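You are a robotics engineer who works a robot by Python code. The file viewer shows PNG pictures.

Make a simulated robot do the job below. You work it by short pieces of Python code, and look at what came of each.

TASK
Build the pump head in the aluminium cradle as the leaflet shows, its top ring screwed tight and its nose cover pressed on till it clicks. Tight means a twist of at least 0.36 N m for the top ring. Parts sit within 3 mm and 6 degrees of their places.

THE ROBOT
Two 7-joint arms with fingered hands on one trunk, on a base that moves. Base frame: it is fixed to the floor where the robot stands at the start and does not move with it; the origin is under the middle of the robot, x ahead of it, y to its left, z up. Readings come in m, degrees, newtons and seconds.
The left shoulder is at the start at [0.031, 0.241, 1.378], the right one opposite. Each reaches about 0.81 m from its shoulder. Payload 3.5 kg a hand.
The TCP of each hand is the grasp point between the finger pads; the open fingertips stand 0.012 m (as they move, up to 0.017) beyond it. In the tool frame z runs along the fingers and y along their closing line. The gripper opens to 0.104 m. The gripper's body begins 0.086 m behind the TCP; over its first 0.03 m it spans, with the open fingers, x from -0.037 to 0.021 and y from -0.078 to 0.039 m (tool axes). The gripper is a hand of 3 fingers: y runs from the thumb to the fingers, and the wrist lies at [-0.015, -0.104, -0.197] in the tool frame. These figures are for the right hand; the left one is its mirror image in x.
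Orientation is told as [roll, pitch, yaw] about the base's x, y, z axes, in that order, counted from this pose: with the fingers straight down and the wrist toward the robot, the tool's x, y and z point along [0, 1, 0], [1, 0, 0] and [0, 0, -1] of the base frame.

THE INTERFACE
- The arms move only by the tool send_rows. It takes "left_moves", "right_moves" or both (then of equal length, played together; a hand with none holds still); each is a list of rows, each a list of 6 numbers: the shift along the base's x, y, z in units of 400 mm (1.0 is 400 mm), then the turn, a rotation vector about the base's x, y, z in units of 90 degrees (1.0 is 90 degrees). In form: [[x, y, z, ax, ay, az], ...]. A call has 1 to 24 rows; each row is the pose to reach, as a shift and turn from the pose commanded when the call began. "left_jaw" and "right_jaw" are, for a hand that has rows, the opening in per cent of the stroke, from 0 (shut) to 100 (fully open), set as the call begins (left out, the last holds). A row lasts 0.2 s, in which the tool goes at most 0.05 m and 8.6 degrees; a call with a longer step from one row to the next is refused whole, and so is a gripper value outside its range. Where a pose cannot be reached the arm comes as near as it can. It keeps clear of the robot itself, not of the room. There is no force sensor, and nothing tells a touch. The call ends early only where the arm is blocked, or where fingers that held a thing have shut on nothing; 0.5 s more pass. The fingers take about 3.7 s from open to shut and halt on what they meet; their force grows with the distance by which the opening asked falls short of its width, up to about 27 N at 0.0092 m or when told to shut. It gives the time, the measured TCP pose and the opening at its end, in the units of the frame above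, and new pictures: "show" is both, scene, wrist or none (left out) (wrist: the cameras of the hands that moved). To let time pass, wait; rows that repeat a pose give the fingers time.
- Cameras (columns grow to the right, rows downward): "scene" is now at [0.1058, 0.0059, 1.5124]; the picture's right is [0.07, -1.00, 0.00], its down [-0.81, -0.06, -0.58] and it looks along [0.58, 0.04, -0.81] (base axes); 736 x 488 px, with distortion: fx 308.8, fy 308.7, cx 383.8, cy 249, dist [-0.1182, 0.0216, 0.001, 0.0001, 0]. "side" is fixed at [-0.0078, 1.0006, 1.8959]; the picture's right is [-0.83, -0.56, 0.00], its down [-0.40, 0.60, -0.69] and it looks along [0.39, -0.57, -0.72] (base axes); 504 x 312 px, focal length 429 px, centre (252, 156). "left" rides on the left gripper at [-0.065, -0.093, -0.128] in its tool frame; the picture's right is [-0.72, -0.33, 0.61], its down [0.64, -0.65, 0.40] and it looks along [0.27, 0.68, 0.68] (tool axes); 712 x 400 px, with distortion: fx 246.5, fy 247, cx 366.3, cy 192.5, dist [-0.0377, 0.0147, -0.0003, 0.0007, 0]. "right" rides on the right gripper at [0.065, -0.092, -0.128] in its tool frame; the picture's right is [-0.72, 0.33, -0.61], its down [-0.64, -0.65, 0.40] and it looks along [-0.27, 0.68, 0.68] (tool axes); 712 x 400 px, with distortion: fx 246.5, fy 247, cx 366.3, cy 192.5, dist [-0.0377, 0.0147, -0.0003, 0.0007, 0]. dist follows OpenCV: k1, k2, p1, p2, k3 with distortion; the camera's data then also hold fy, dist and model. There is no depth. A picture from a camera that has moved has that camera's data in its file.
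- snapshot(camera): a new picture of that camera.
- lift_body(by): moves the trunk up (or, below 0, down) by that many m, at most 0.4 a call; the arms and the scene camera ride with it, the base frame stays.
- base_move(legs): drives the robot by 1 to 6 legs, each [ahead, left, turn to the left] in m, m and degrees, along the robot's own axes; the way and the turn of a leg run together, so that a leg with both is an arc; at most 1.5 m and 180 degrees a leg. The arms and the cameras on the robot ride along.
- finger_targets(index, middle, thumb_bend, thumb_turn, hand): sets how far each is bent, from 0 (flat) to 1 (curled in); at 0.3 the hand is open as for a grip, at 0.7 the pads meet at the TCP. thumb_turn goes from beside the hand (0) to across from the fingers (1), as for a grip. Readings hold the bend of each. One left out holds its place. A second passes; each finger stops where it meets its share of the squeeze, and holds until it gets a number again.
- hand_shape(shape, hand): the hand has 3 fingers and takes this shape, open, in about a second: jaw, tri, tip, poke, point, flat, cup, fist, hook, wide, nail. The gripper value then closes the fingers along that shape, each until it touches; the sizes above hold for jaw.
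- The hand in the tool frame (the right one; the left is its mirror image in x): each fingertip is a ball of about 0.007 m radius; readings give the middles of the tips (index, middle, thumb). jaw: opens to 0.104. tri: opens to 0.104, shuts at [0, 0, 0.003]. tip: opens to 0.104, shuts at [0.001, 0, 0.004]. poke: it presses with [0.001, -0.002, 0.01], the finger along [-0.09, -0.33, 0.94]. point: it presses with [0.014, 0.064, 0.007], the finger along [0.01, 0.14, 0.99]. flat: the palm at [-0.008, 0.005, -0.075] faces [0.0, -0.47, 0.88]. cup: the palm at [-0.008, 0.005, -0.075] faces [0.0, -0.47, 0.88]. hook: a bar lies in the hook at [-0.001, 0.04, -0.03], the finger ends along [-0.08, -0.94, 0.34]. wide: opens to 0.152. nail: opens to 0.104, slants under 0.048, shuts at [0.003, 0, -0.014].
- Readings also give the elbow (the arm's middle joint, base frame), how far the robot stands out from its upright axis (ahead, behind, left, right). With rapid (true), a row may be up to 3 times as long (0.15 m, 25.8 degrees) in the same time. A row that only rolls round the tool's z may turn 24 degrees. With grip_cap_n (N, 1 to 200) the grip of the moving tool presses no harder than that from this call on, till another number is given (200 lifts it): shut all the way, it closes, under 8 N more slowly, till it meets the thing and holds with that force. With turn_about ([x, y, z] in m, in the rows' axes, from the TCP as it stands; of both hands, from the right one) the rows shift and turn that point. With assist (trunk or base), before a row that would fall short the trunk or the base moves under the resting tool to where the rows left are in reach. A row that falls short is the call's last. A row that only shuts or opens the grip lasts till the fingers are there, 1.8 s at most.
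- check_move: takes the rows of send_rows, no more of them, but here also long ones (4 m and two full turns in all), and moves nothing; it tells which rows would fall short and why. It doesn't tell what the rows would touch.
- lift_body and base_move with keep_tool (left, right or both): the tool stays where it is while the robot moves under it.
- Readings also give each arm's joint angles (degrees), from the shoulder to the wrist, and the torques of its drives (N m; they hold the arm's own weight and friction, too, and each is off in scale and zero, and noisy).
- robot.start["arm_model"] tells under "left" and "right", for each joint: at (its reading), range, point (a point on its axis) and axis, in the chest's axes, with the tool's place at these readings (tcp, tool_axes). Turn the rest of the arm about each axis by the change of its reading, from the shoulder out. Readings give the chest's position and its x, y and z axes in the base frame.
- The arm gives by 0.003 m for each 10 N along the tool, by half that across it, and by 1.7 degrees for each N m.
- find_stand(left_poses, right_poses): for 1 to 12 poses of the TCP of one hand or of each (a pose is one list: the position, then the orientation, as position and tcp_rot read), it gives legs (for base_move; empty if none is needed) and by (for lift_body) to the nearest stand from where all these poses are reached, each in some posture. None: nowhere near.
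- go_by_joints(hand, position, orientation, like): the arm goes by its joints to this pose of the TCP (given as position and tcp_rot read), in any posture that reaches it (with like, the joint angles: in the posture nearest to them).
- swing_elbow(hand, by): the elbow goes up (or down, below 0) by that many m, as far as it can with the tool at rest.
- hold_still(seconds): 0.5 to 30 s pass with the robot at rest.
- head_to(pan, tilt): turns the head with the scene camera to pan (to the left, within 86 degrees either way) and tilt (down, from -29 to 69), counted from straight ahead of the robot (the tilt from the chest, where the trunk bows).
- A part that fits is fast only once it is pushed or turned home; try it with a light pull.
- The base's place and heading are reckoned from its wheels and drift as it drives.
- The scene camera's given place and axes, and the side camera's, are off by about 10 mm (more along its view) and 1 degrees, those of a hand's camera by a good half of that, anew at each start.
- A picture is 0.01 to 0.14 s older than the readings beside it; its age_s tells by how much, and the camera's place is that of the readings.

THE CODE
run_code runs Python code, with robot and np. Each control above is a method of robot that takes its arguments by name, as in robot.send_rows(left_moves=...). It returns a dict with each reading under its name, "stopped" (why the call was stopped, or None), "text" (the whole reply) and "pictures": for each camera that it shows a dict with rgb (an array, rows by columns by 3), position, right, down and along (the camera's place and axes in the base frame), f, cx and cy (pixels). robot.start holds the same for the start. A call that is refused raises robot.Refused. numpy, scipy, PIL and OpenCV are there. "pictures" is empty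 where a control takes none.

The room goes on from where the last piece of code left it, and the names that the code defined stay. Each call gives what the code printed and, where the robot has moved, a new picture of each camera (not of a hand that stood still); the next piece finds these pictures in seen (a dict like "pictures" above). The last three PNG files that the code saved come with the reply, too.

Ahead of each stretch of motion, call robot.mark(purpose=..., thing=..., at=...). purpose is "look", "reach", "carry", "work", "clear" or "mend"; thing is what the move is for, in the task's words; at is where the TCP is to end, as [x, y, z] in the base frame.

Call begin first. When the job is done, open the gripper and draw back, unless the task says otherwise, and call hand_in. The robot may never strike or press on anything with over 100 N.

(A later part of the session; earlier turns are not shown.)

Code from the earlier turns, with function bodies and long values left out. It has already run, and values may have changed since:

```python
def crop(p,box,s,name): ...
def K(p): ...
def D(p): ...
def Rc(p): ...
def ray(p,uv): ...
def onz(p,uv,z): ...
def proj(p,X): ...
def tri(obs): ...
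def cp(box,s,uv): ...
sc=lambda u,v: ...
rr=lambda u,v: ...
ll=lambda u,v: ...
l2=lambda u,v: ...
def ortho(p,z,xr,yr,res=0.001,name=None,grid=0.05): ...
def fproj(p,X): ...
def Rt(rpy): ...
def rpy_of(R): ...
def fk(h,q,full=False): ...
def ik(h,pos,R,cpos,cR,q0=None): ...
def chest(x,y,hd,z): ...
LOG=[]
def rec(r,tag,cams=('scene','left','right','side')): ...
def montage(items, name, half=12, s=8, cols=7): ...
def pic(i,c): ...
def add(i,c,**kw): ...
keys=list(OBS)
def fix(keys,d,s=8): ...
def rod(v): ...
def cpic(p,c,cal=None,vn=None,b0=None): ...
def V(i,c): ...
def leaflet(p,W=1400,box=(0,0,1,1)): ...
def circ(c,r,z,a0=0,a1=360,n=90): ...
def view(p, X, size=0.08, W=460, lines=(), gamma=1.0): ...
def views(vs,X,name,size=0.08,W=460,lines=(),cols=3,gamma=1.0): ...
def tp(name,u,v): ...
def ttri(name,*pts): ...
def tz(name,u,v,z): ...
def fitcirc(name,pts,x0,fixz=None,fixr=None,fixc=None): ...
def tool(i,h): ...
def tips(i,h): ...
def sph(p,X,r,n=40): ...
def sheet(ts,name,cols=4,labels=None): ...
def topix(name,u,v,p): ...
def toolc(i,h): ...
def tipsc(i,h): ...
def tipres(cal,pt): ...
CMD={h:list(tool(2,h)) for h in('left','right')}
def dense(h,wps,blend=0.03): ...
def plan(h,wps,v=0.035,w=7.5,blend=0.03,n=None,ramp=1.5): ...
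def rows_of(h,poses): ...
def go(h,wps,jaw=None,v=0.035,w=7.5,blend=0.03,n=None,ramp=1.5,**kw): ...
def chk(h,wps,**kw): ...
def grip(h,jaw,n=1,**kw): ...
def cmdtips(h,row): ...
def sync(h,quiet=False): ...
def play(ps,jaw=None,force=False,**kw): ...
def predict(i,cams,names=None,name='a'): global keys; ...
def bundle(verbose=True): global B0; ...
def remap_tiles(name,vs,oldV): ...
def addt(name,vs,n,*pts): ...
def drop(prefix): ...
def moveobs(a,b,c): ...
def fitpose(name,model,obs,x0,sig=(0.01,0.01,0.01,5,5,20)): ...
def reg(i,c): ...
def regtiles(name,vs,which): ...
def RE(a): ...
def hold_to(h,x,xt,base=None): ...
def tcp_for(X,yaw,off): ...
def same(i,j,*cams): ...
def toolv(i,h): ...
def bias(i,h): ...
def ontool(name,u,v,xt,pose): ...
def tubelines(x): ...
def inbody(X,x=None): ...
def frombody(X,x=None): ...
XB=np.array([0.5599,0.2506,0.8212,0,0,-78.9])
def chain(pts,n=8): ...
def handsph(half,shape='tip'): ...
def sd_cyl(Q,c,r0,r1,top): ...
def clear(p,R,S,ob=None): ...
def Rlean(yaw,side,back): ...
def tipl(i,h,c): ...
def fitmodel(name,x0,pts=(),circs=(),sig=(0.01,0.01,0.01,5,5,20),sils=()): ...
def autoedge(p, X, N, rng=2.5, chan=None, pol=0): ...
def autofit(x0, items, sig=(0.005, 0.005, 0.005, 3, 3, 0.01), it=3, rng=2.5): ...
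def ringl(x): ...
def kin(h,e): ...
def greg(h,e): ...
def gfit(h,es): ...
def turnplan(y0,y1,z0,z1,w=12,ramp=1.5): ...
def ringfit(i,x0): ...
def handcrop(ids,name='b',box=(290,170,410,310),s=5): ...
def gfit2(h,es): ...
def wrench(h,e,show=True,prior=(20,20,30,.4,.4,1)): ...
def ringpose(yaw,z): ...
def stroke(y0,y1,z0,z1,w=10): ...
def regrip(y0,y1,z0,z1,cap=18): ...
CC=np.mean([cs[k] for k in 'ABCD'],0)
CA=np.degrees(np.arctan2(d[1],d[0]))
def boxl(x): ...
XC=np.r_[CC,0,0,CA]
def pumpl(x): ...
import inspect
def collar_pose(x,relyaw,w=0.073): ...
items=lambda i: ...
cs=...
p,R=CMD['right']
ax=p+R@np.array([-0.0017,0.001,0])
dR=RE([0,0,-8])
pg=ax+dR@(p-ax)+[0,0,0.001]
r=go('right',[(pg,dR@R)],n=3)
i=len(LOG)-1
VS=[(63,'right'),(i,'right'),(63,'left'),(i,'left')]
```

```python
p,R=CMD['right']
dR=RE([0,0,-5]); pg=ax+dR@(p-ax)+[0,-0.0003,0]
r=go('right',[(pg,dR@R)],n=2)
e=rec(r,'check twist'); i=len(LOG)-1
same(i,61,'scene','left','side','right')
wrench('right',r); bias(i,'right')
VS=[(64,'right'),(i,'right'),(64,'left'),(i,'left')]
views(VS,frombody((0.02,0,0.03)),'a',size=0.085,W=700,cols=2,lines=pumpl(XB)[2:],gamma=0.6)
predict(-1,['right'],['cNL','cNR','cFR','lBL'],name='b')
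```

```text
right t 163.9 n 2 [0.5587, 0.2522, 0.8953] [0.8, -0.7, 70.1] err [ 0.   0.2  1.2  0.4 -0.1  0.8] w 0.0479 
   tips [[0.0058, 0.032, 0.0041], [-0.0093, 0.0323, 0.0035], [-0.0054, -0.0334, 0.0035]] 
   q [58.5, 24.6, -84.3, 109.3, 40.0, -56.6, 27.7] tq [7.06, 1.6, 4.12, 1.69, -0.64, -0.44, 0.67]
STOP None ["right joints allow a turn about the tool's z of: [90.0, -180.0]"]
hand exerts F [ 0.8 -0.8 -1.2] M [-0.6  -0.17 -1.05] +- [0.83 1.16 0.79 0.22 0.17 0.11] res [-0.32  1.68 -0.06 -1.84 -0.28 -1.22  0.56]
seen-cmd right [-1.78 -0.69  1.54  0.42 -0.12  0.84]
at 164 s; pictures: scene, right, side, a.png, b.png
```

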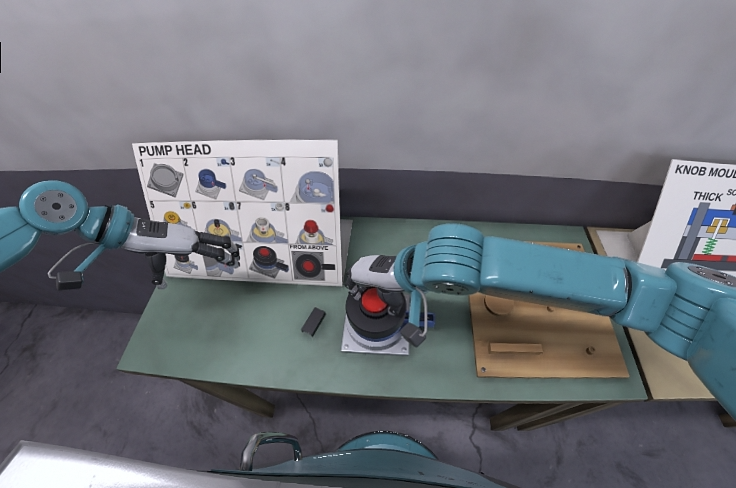

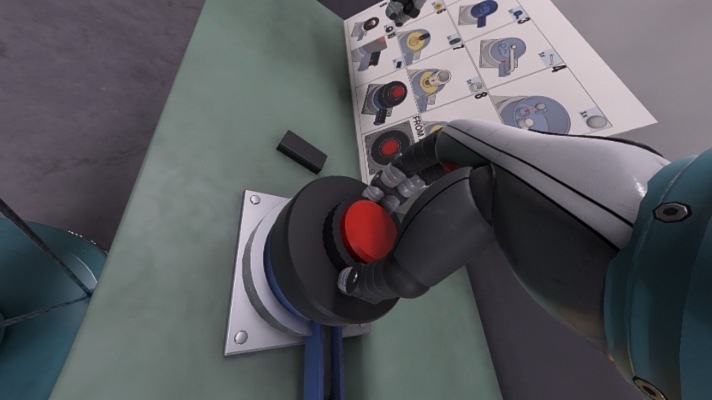

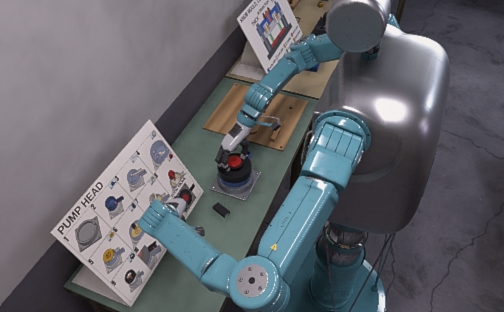

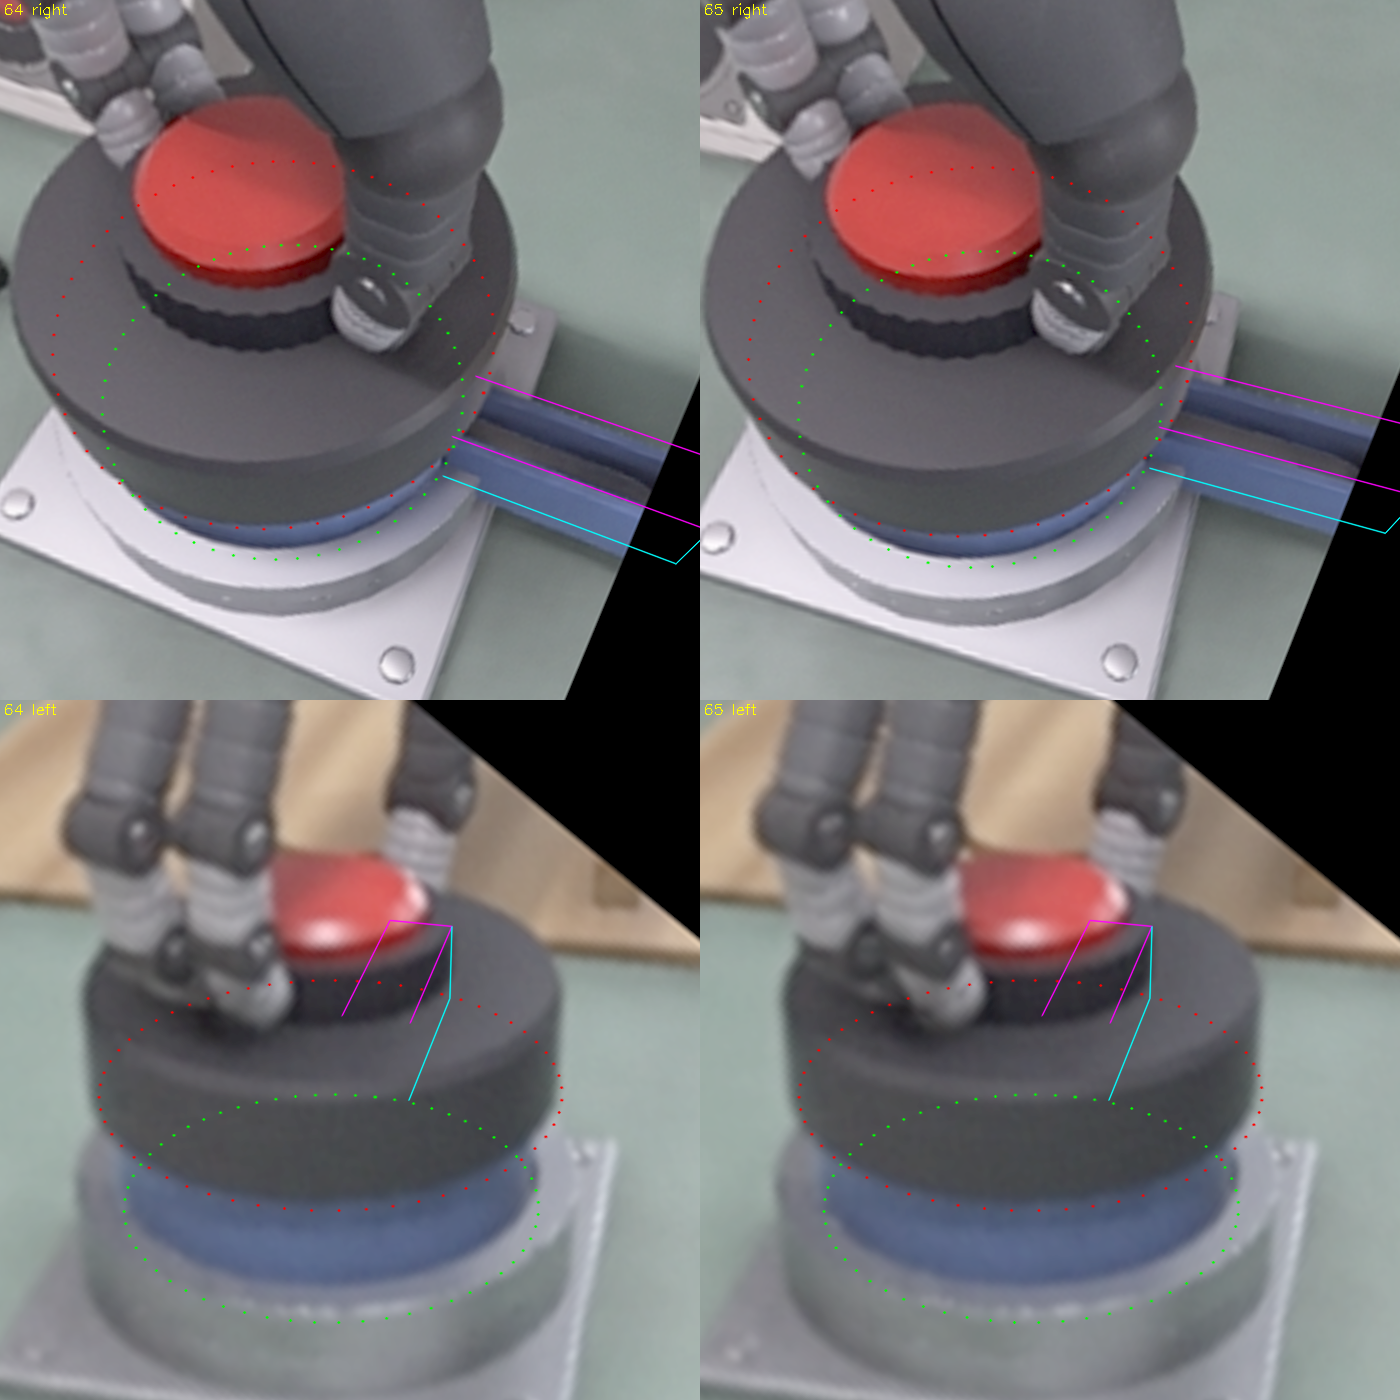

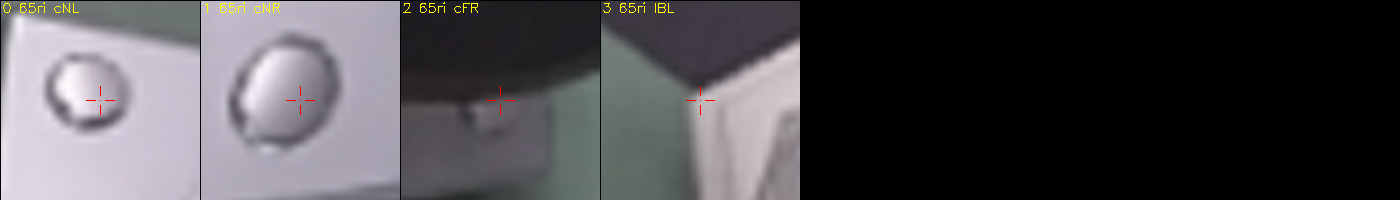

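```python
robot.mark(purpose='clear',thing='top ring',at=[float(v) for v in CMD['right'][0]])
r=grip('right',76)
e=rec(r,'released'); i=len(LOG)-1
same(i,61,'scene','left','side','right')
wrench('right',r); bias(i,'right')
VS=[(i,'right'),(i,'left'),(i,'scene'),(i,'side')]
views(VS,frombody((0.02,0,0.03)),'a',size=0.095,W=700,cols=2,lines=pumpl(XB),gamma=0.7)
```

```text
right t 166.1 n 1 [0.5583, 0.2496, 0.8939] [0.7, -0.8, 69.0] err [-0.4 -2.4 -0.2  0.4 -0.2 -0.3] w 0.0798 
   tips [[0.0059, 0.0404, 0.0052], [-0.0109, 0.0459, 0.0041], [0.0, -0.0471, 0.0035]] 
   q [58.1, 24.8, -84.0, 109.6, 39.1, -57.2, 28.9] tq [6.47, -1.77, 3.66, 2.45, -0.67, 0.84, -0.03]
STOP None ["right joints allow a turn about the tool's z of: [90.0, -180.0]"]
hand exerts F [ 1.7  4.9 -5.3] M [-0.17 -0.06  0.09] +- [0.83 1.16 0.79 0.22 0.17 0.11] res [-1.16 -0.88 -0.6  -1.03 -0.29  0.2  -0.13]
seen-cmd right [ 0.22 -3.06 -0.28  0.38 -0.08 -0.4 ]
at 166 s; pictures: scene, right, side, a.png
```

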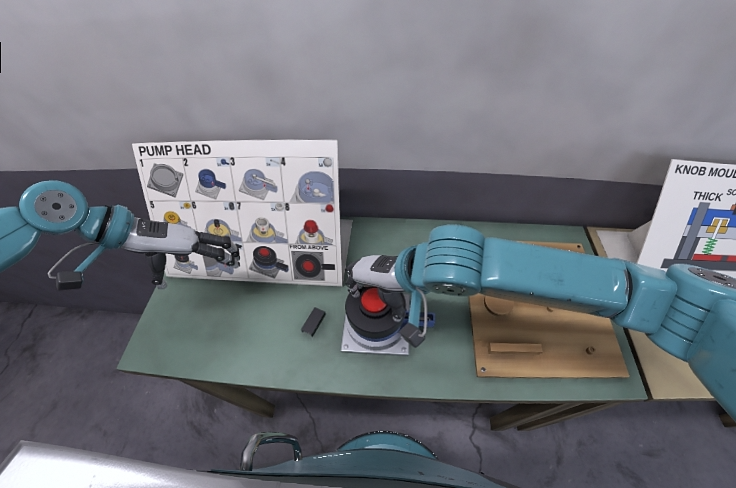

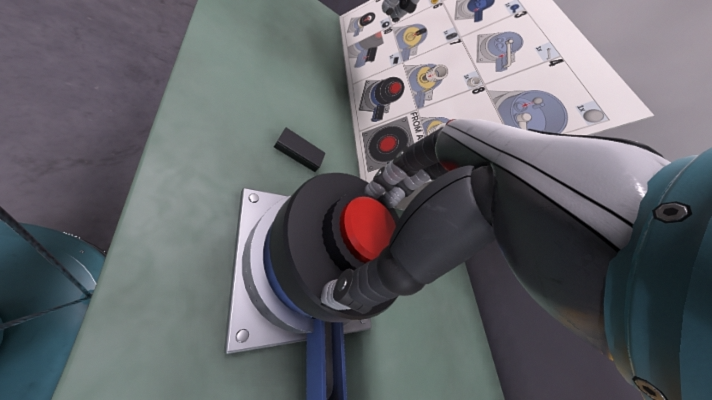

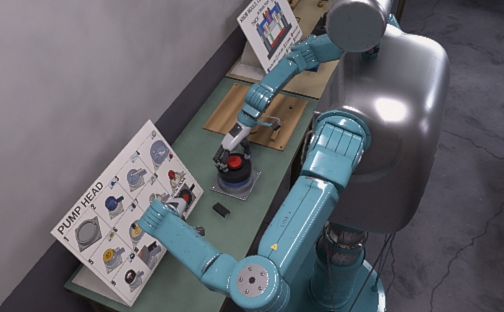

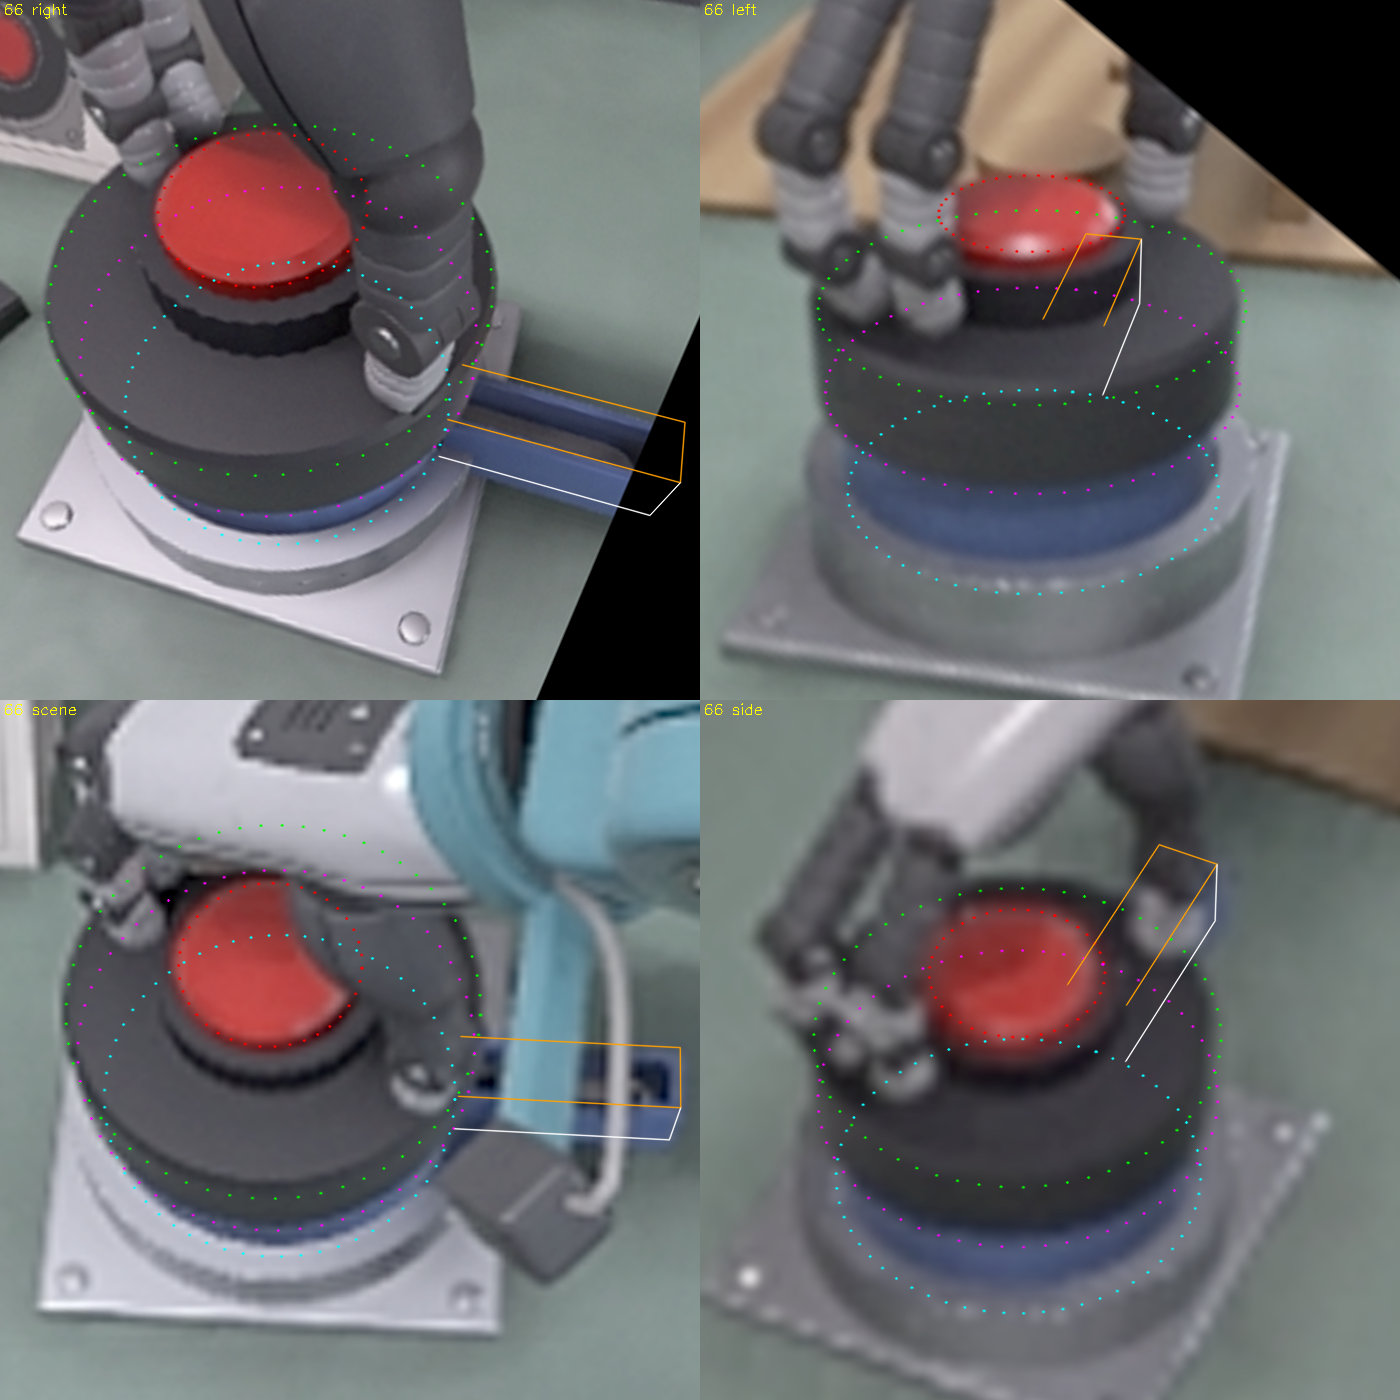

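```python
CC=np.array([0.5278,0.3738,0.8117]); CA=-9.4; XC=np.r_[CC,0,0,CA]
yp=CA+90
pk=tcp_for([CC[0],CC[1],0.8118],yp,[-0.001,0,0])-np.array([0.0008,-0.0005,0])
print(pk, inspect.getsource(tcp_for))
p,R=CMD['right']
robot.mark(purpose='reach',thing='nose cover',at=[float(v) for v in pk])
r=go('right',[(np.array([p[0],p[1]-0.001,0.942]),70),(np.array([pk[0],pk[1],0.942]),yp),(np.array([pk[0],pk[1],0.862]),yp)],v=0.03,blend=0.022)
e=rec(r,'over cover'); i=len(LOG)-1
same(i,61,'scene','left','side','right')
wrench('right',r); bias(i,'right')
VS=[(i,'right'),(i,'left'),(i,'scene'),(i,'side')]
views(VS,CC,'a',size=0.045,W=700,cols=2,lines=boxl(XC),gamma=0.6)
views([(i,'scene'),(51,'scene'),(i,'side'),(51,'side')],frombody((0.025,0,0.03)),'c',size=0.095,W=700,cols=2,lines=pumpl(XB),gamma=0.7)
predict(-1,['right'],['cFL','cNL','lBR','lBL'],name='b')
```

```text
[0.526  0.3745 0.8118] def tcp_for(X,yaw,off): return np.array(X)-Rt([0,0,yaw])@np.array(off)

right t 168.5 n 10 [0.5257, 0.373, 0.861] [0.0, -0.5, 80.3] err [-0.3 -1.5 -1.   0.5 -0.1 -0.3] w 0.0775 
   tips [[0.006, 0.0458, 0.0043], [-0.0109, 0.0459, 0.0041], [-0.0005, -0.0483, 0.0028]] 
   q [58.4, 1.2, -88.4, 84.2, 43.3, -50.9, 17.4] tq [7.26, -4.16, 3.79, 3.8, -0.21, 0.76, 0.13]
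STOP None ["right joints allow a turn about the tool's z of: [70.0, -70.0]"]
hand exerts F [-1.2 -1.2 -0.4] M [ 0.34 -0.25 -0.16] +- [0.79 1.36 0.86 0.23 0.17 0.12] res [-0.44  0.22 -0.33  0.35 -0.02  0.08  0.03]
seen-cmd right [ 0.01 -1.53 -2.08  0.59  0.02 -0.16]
at 169 s; pictures: scene, right, side, a.png, c.png, b.png
```

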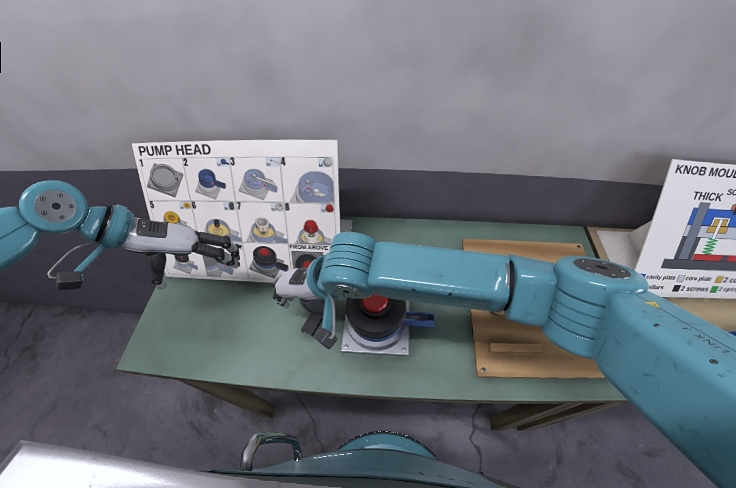

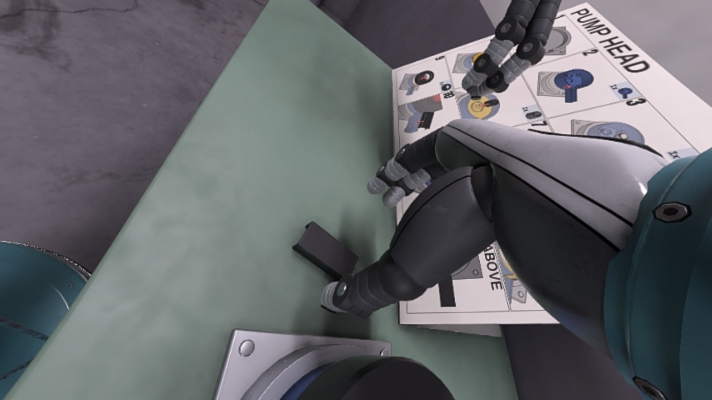

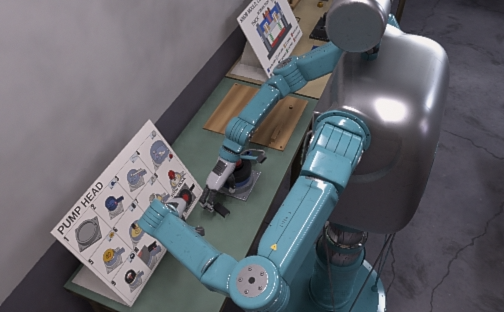

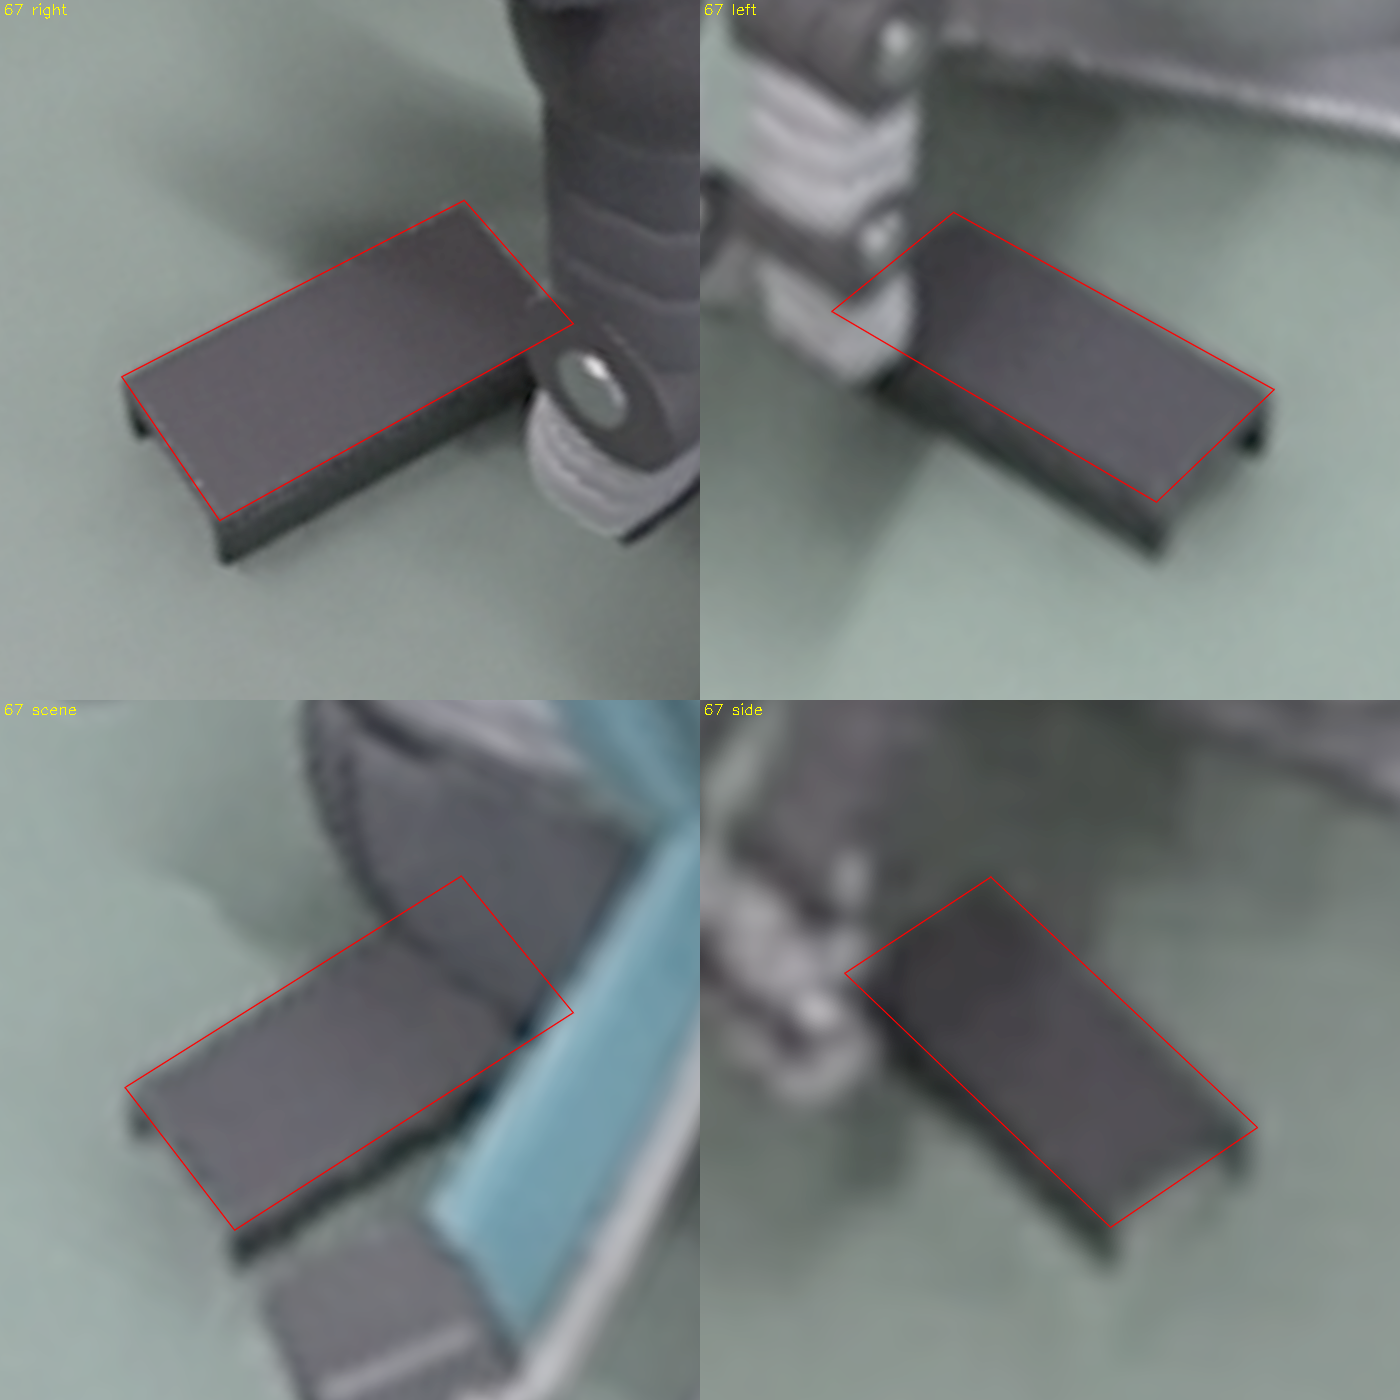

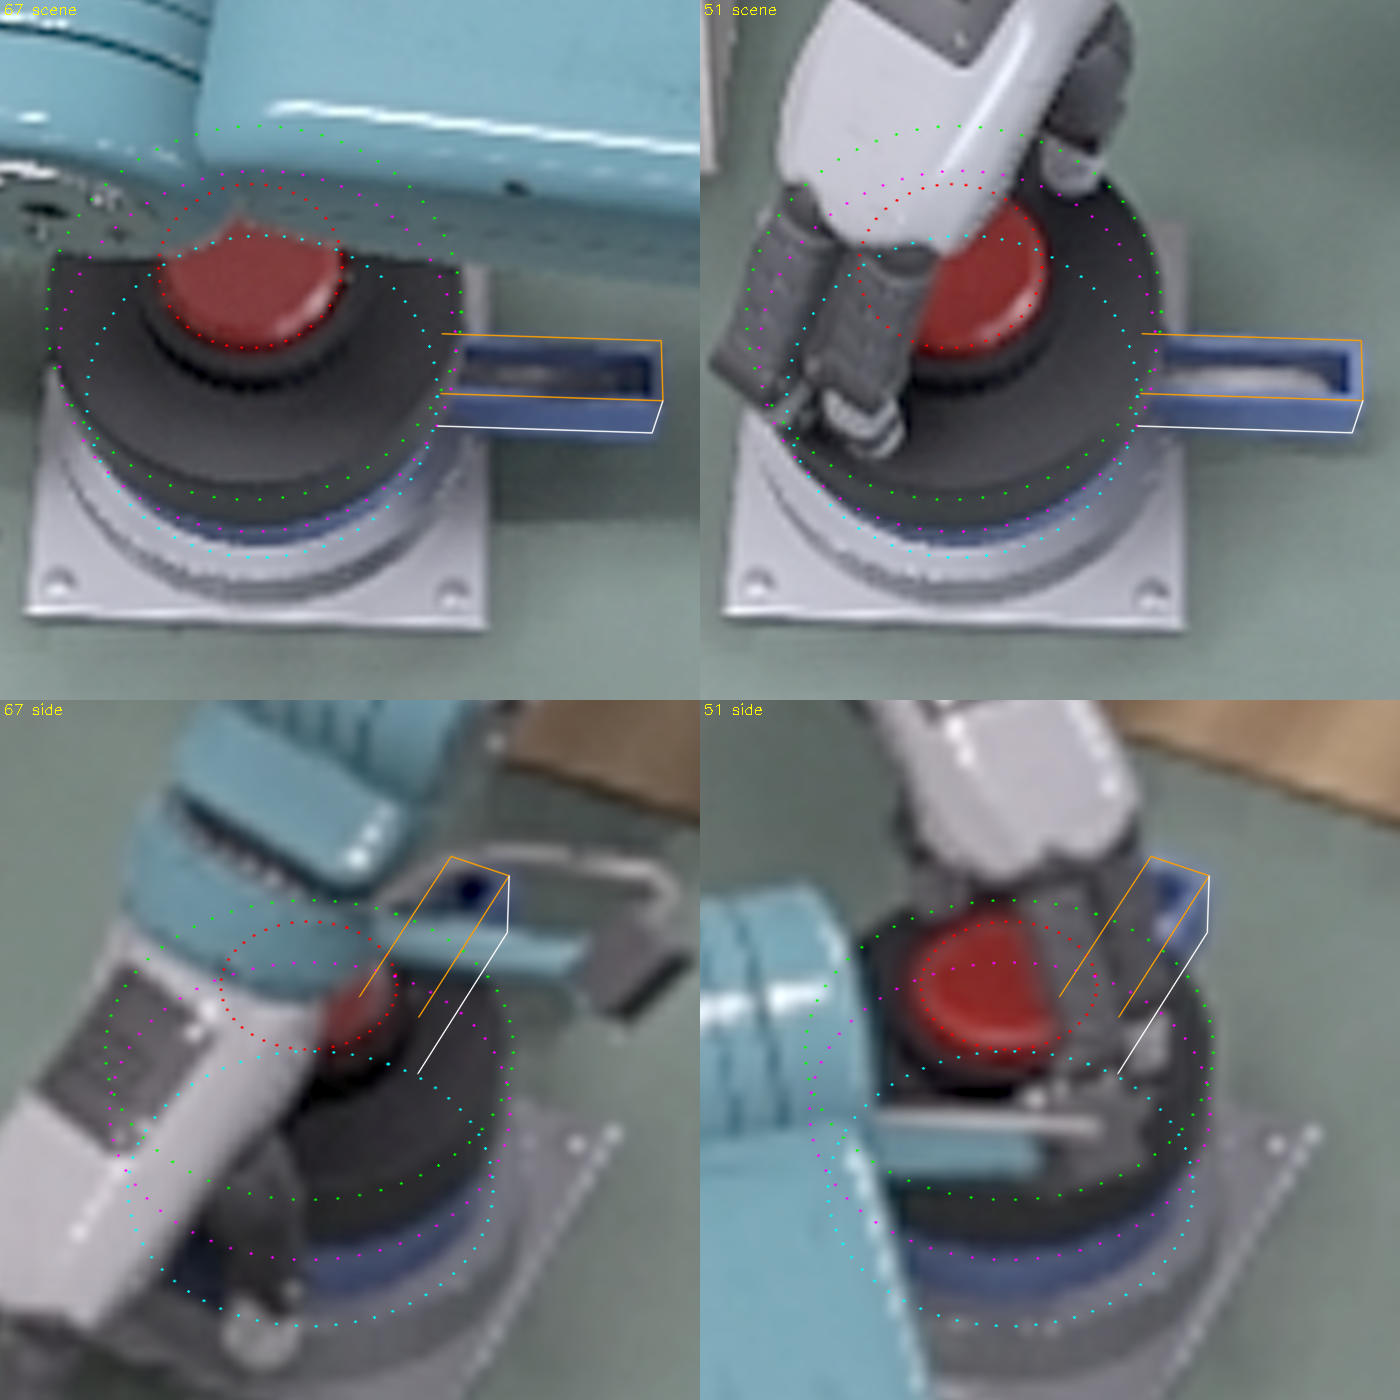

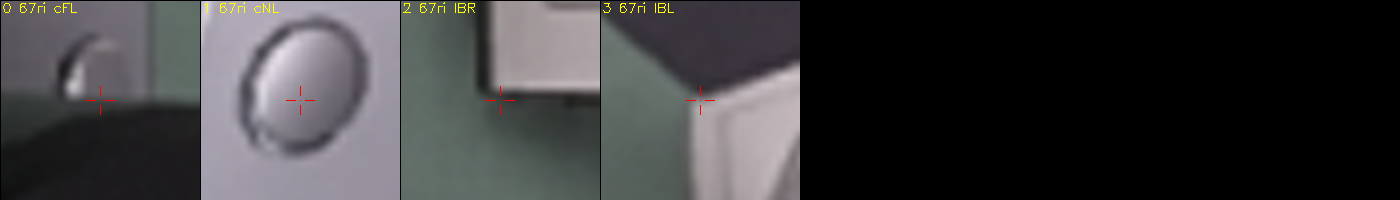

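```python
fix(keys,{0:None,1:(6,-13),2:(-6,-10),3:(-3,-3)})
reg(67,'right'); b=bias(67,'right')
CC=np.array([0.5275,0.3738,0.8115]); XC=np.r_[CC,0,0,CA]
pk=tcp_for([CC[0],CC[1],0.8120],yp,[-0.001,0,0])-np.array([0.0005,-0.0008,-0.0012])
Rk=RE([-0.4,0,0.1])@Rt([0,0,yp])
print(pk)
robot.mark(purpose='reach',thing='nose cover',at=[float(v) for v in pk])
r=go('right',[(pk,Rk)],jaw=42,v=0.012)
e=rec(r,'at cover'); i=len(LOG)-1
same(i,67,'scene','left','side','right')
wrench('right',r); bias(i,'right')
VS=[(i,'right'),(i,'left'),(i,'scene'),(i,'side')]
views(VS,CC,'a',size=0.055,W=700,cols=2,lines=boxl(XC),gamma=0.6)
predict(-1,['right'],['cFL','cNL','lBR','lBL'],name='b')
```

```text
reg 67 right [-1.2 -0.5  0.2] [-0.14  0.01  0.07] [-0.2 -0.1  0.2  0.   0.   0.1]
seen-cmd right [-0.07 -2.44 -1.23  0.53 -0.04 -0.26]
[0.526  0.3748 0.8132]
right t 170.0 n 6 [0.5261, 0.3747, 0.8133] [0.1, -0.3, 80.9] err [ 0.1 -0.1  0.1  0.7  0.1  0.2] w 0.0426 
   tips [[0.0057, 0.0292, 0.0053], [-0.0104, 0.0285, 0.0038], [-0.0002, -0.029, 0.003]] 
   q [55.3, -0.8, -91.6, 75.5, 43.2, -43.5, 14.0] tq [7.42, -5.55, 3.71, 3.34, -0.14, 0.76, 0.15]
STOP None ["right joints allow a turn about the tool's z of: [60.0, -60.0]"]
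hand exerts F [ 0.3  1.9 -1.1] M [-0.16  0.03 -0.04] +- [0.83 1.43 1.02 0.22 0.19 0.12] res [ 0.02 -0.42 -0.04 -0.21 -0.02  0.07  0.05]
seen-cmd right [ 0.33 -2.35  0.4   0.76  0.06  0.06]
at 170 s; pictures: scene, right, side, a.png, b.png
```

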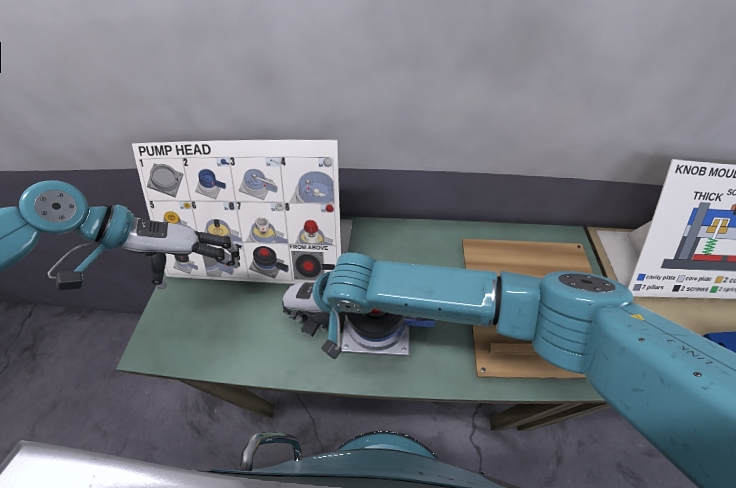

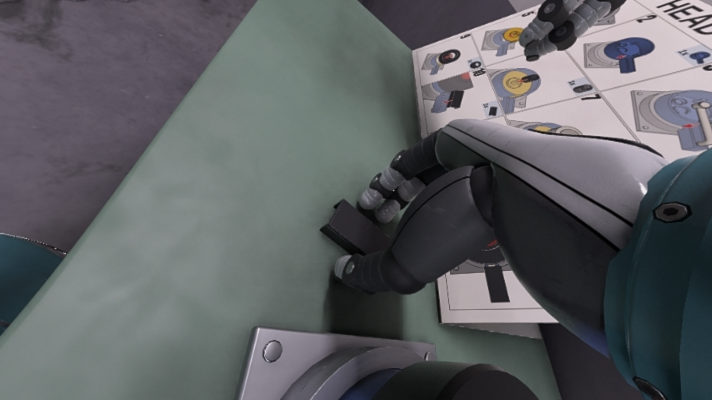

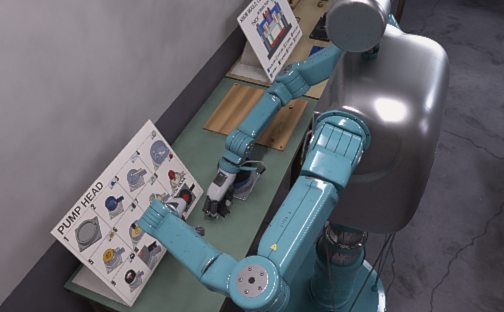

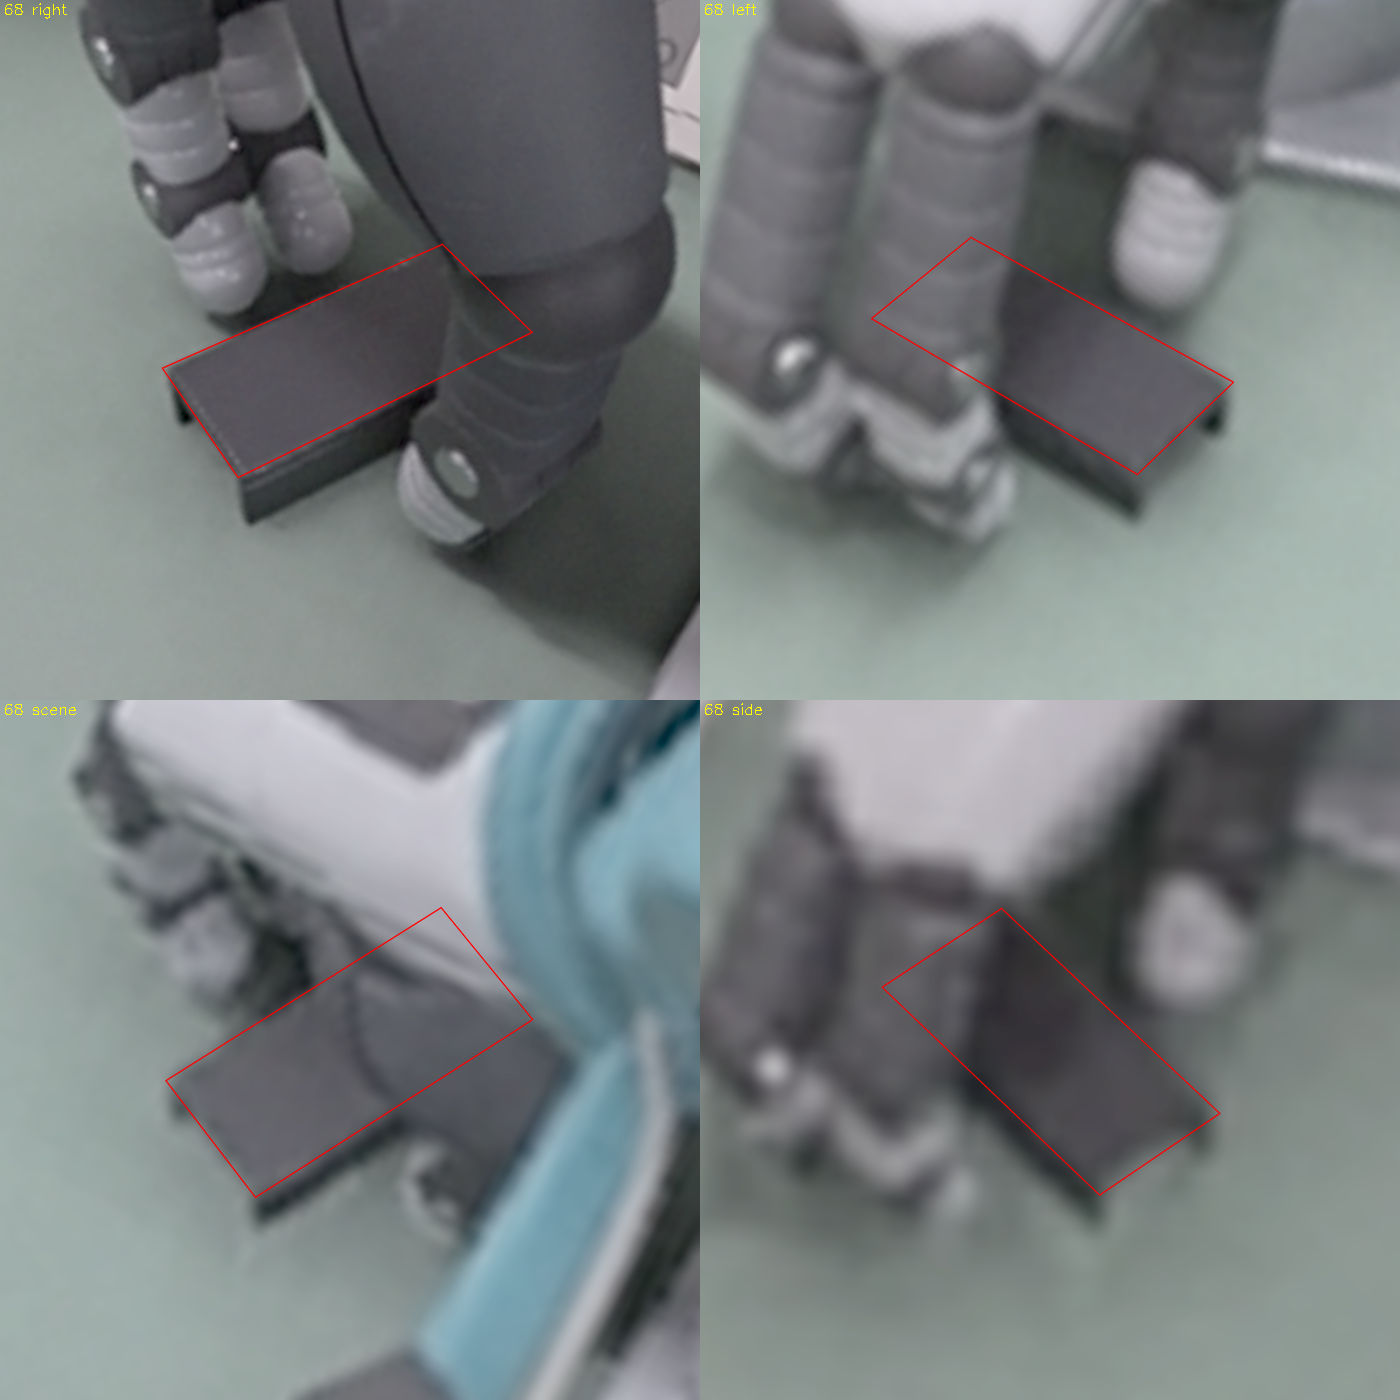

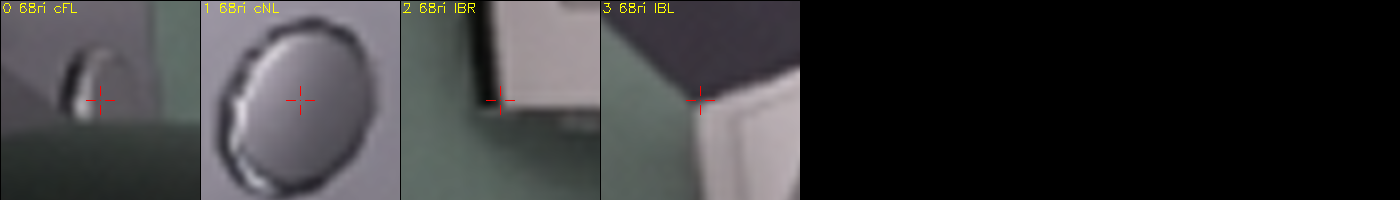

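```python
fix(keys,{0:None,1:(1,8),2:(-3,7),3:(-2,3)})
reg(68,'right'); b=bias(68,'right')
p,R=CMD['right']; ps_,Rs_=toolv(68,'right'); print(ps_)
pg=p+np.array([0.0002,0.001,0.8118-ps_[2]])
r=play({'right':[(pg,R)]*4},{'right':0},grip_cap_n=20)
e=rec(r,'cover gripped'); i=len(LOG)-1
same(i,68,'scene','left','side','right')
wrench('right',r); bias(i,'right')
VS=[(i,'right'),(i,'left'),(i,'scene'),(i,'side')]
views(VS,CC,'a',size=0.045,W=700,cols=2,lines=boxl(XC),gamma=0.6)
predict(-1,['right'],['cFL','cNL','lBR','lBL'],name='b')
```

```text
reg 68 right [-1.5 -0.3  0.4] [-0.1   0.06  0.05] [-0.2  0.   0.2 -0.2  0.1  0.2]
seen-cmd right [ 0.07 -1.98  0.72  0.81  0.02  0.08]
[0.5261 0.3728 0.8139]
right t 171.3 n 4 [0.5253, 0.3748, 0.8128] [0.1, -0.3, 80.9] err [-0.9 -1.   1.7  0.7  0.1  0.2] w 0.0175 
   tips [[0.0059, 0.0145, 0.0046], [-0.0106, 0.0159, 0.0037], [-0.0001, -0.0217, 0.004]] 
   q [55.2, -1.1, -91.7, 74.8, 43.3, -43.2, 13.8] tq [6.49, -3.91, 3.06, 3.0, -0.21, 0.46, 0.07]
STOP None ["right joints allow a turn about the tool's z of: [60.0, -60.0]"]
hand exerts F [-0.3 -0.3 -3.1] M [ 0.14 -0.15 -0.09] +- [0.83 1.44 1.03 0.23 0.19 0.13] res [-1.36  0.87 -0.81 -0.57 -0.08 -0.26 -0.03]
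seen-cmd right [-0.13 -1.62  0.88  0.73  0.05  0.1 ]
at 171 s; pictures: scene, right, side, a.png, b.png
```

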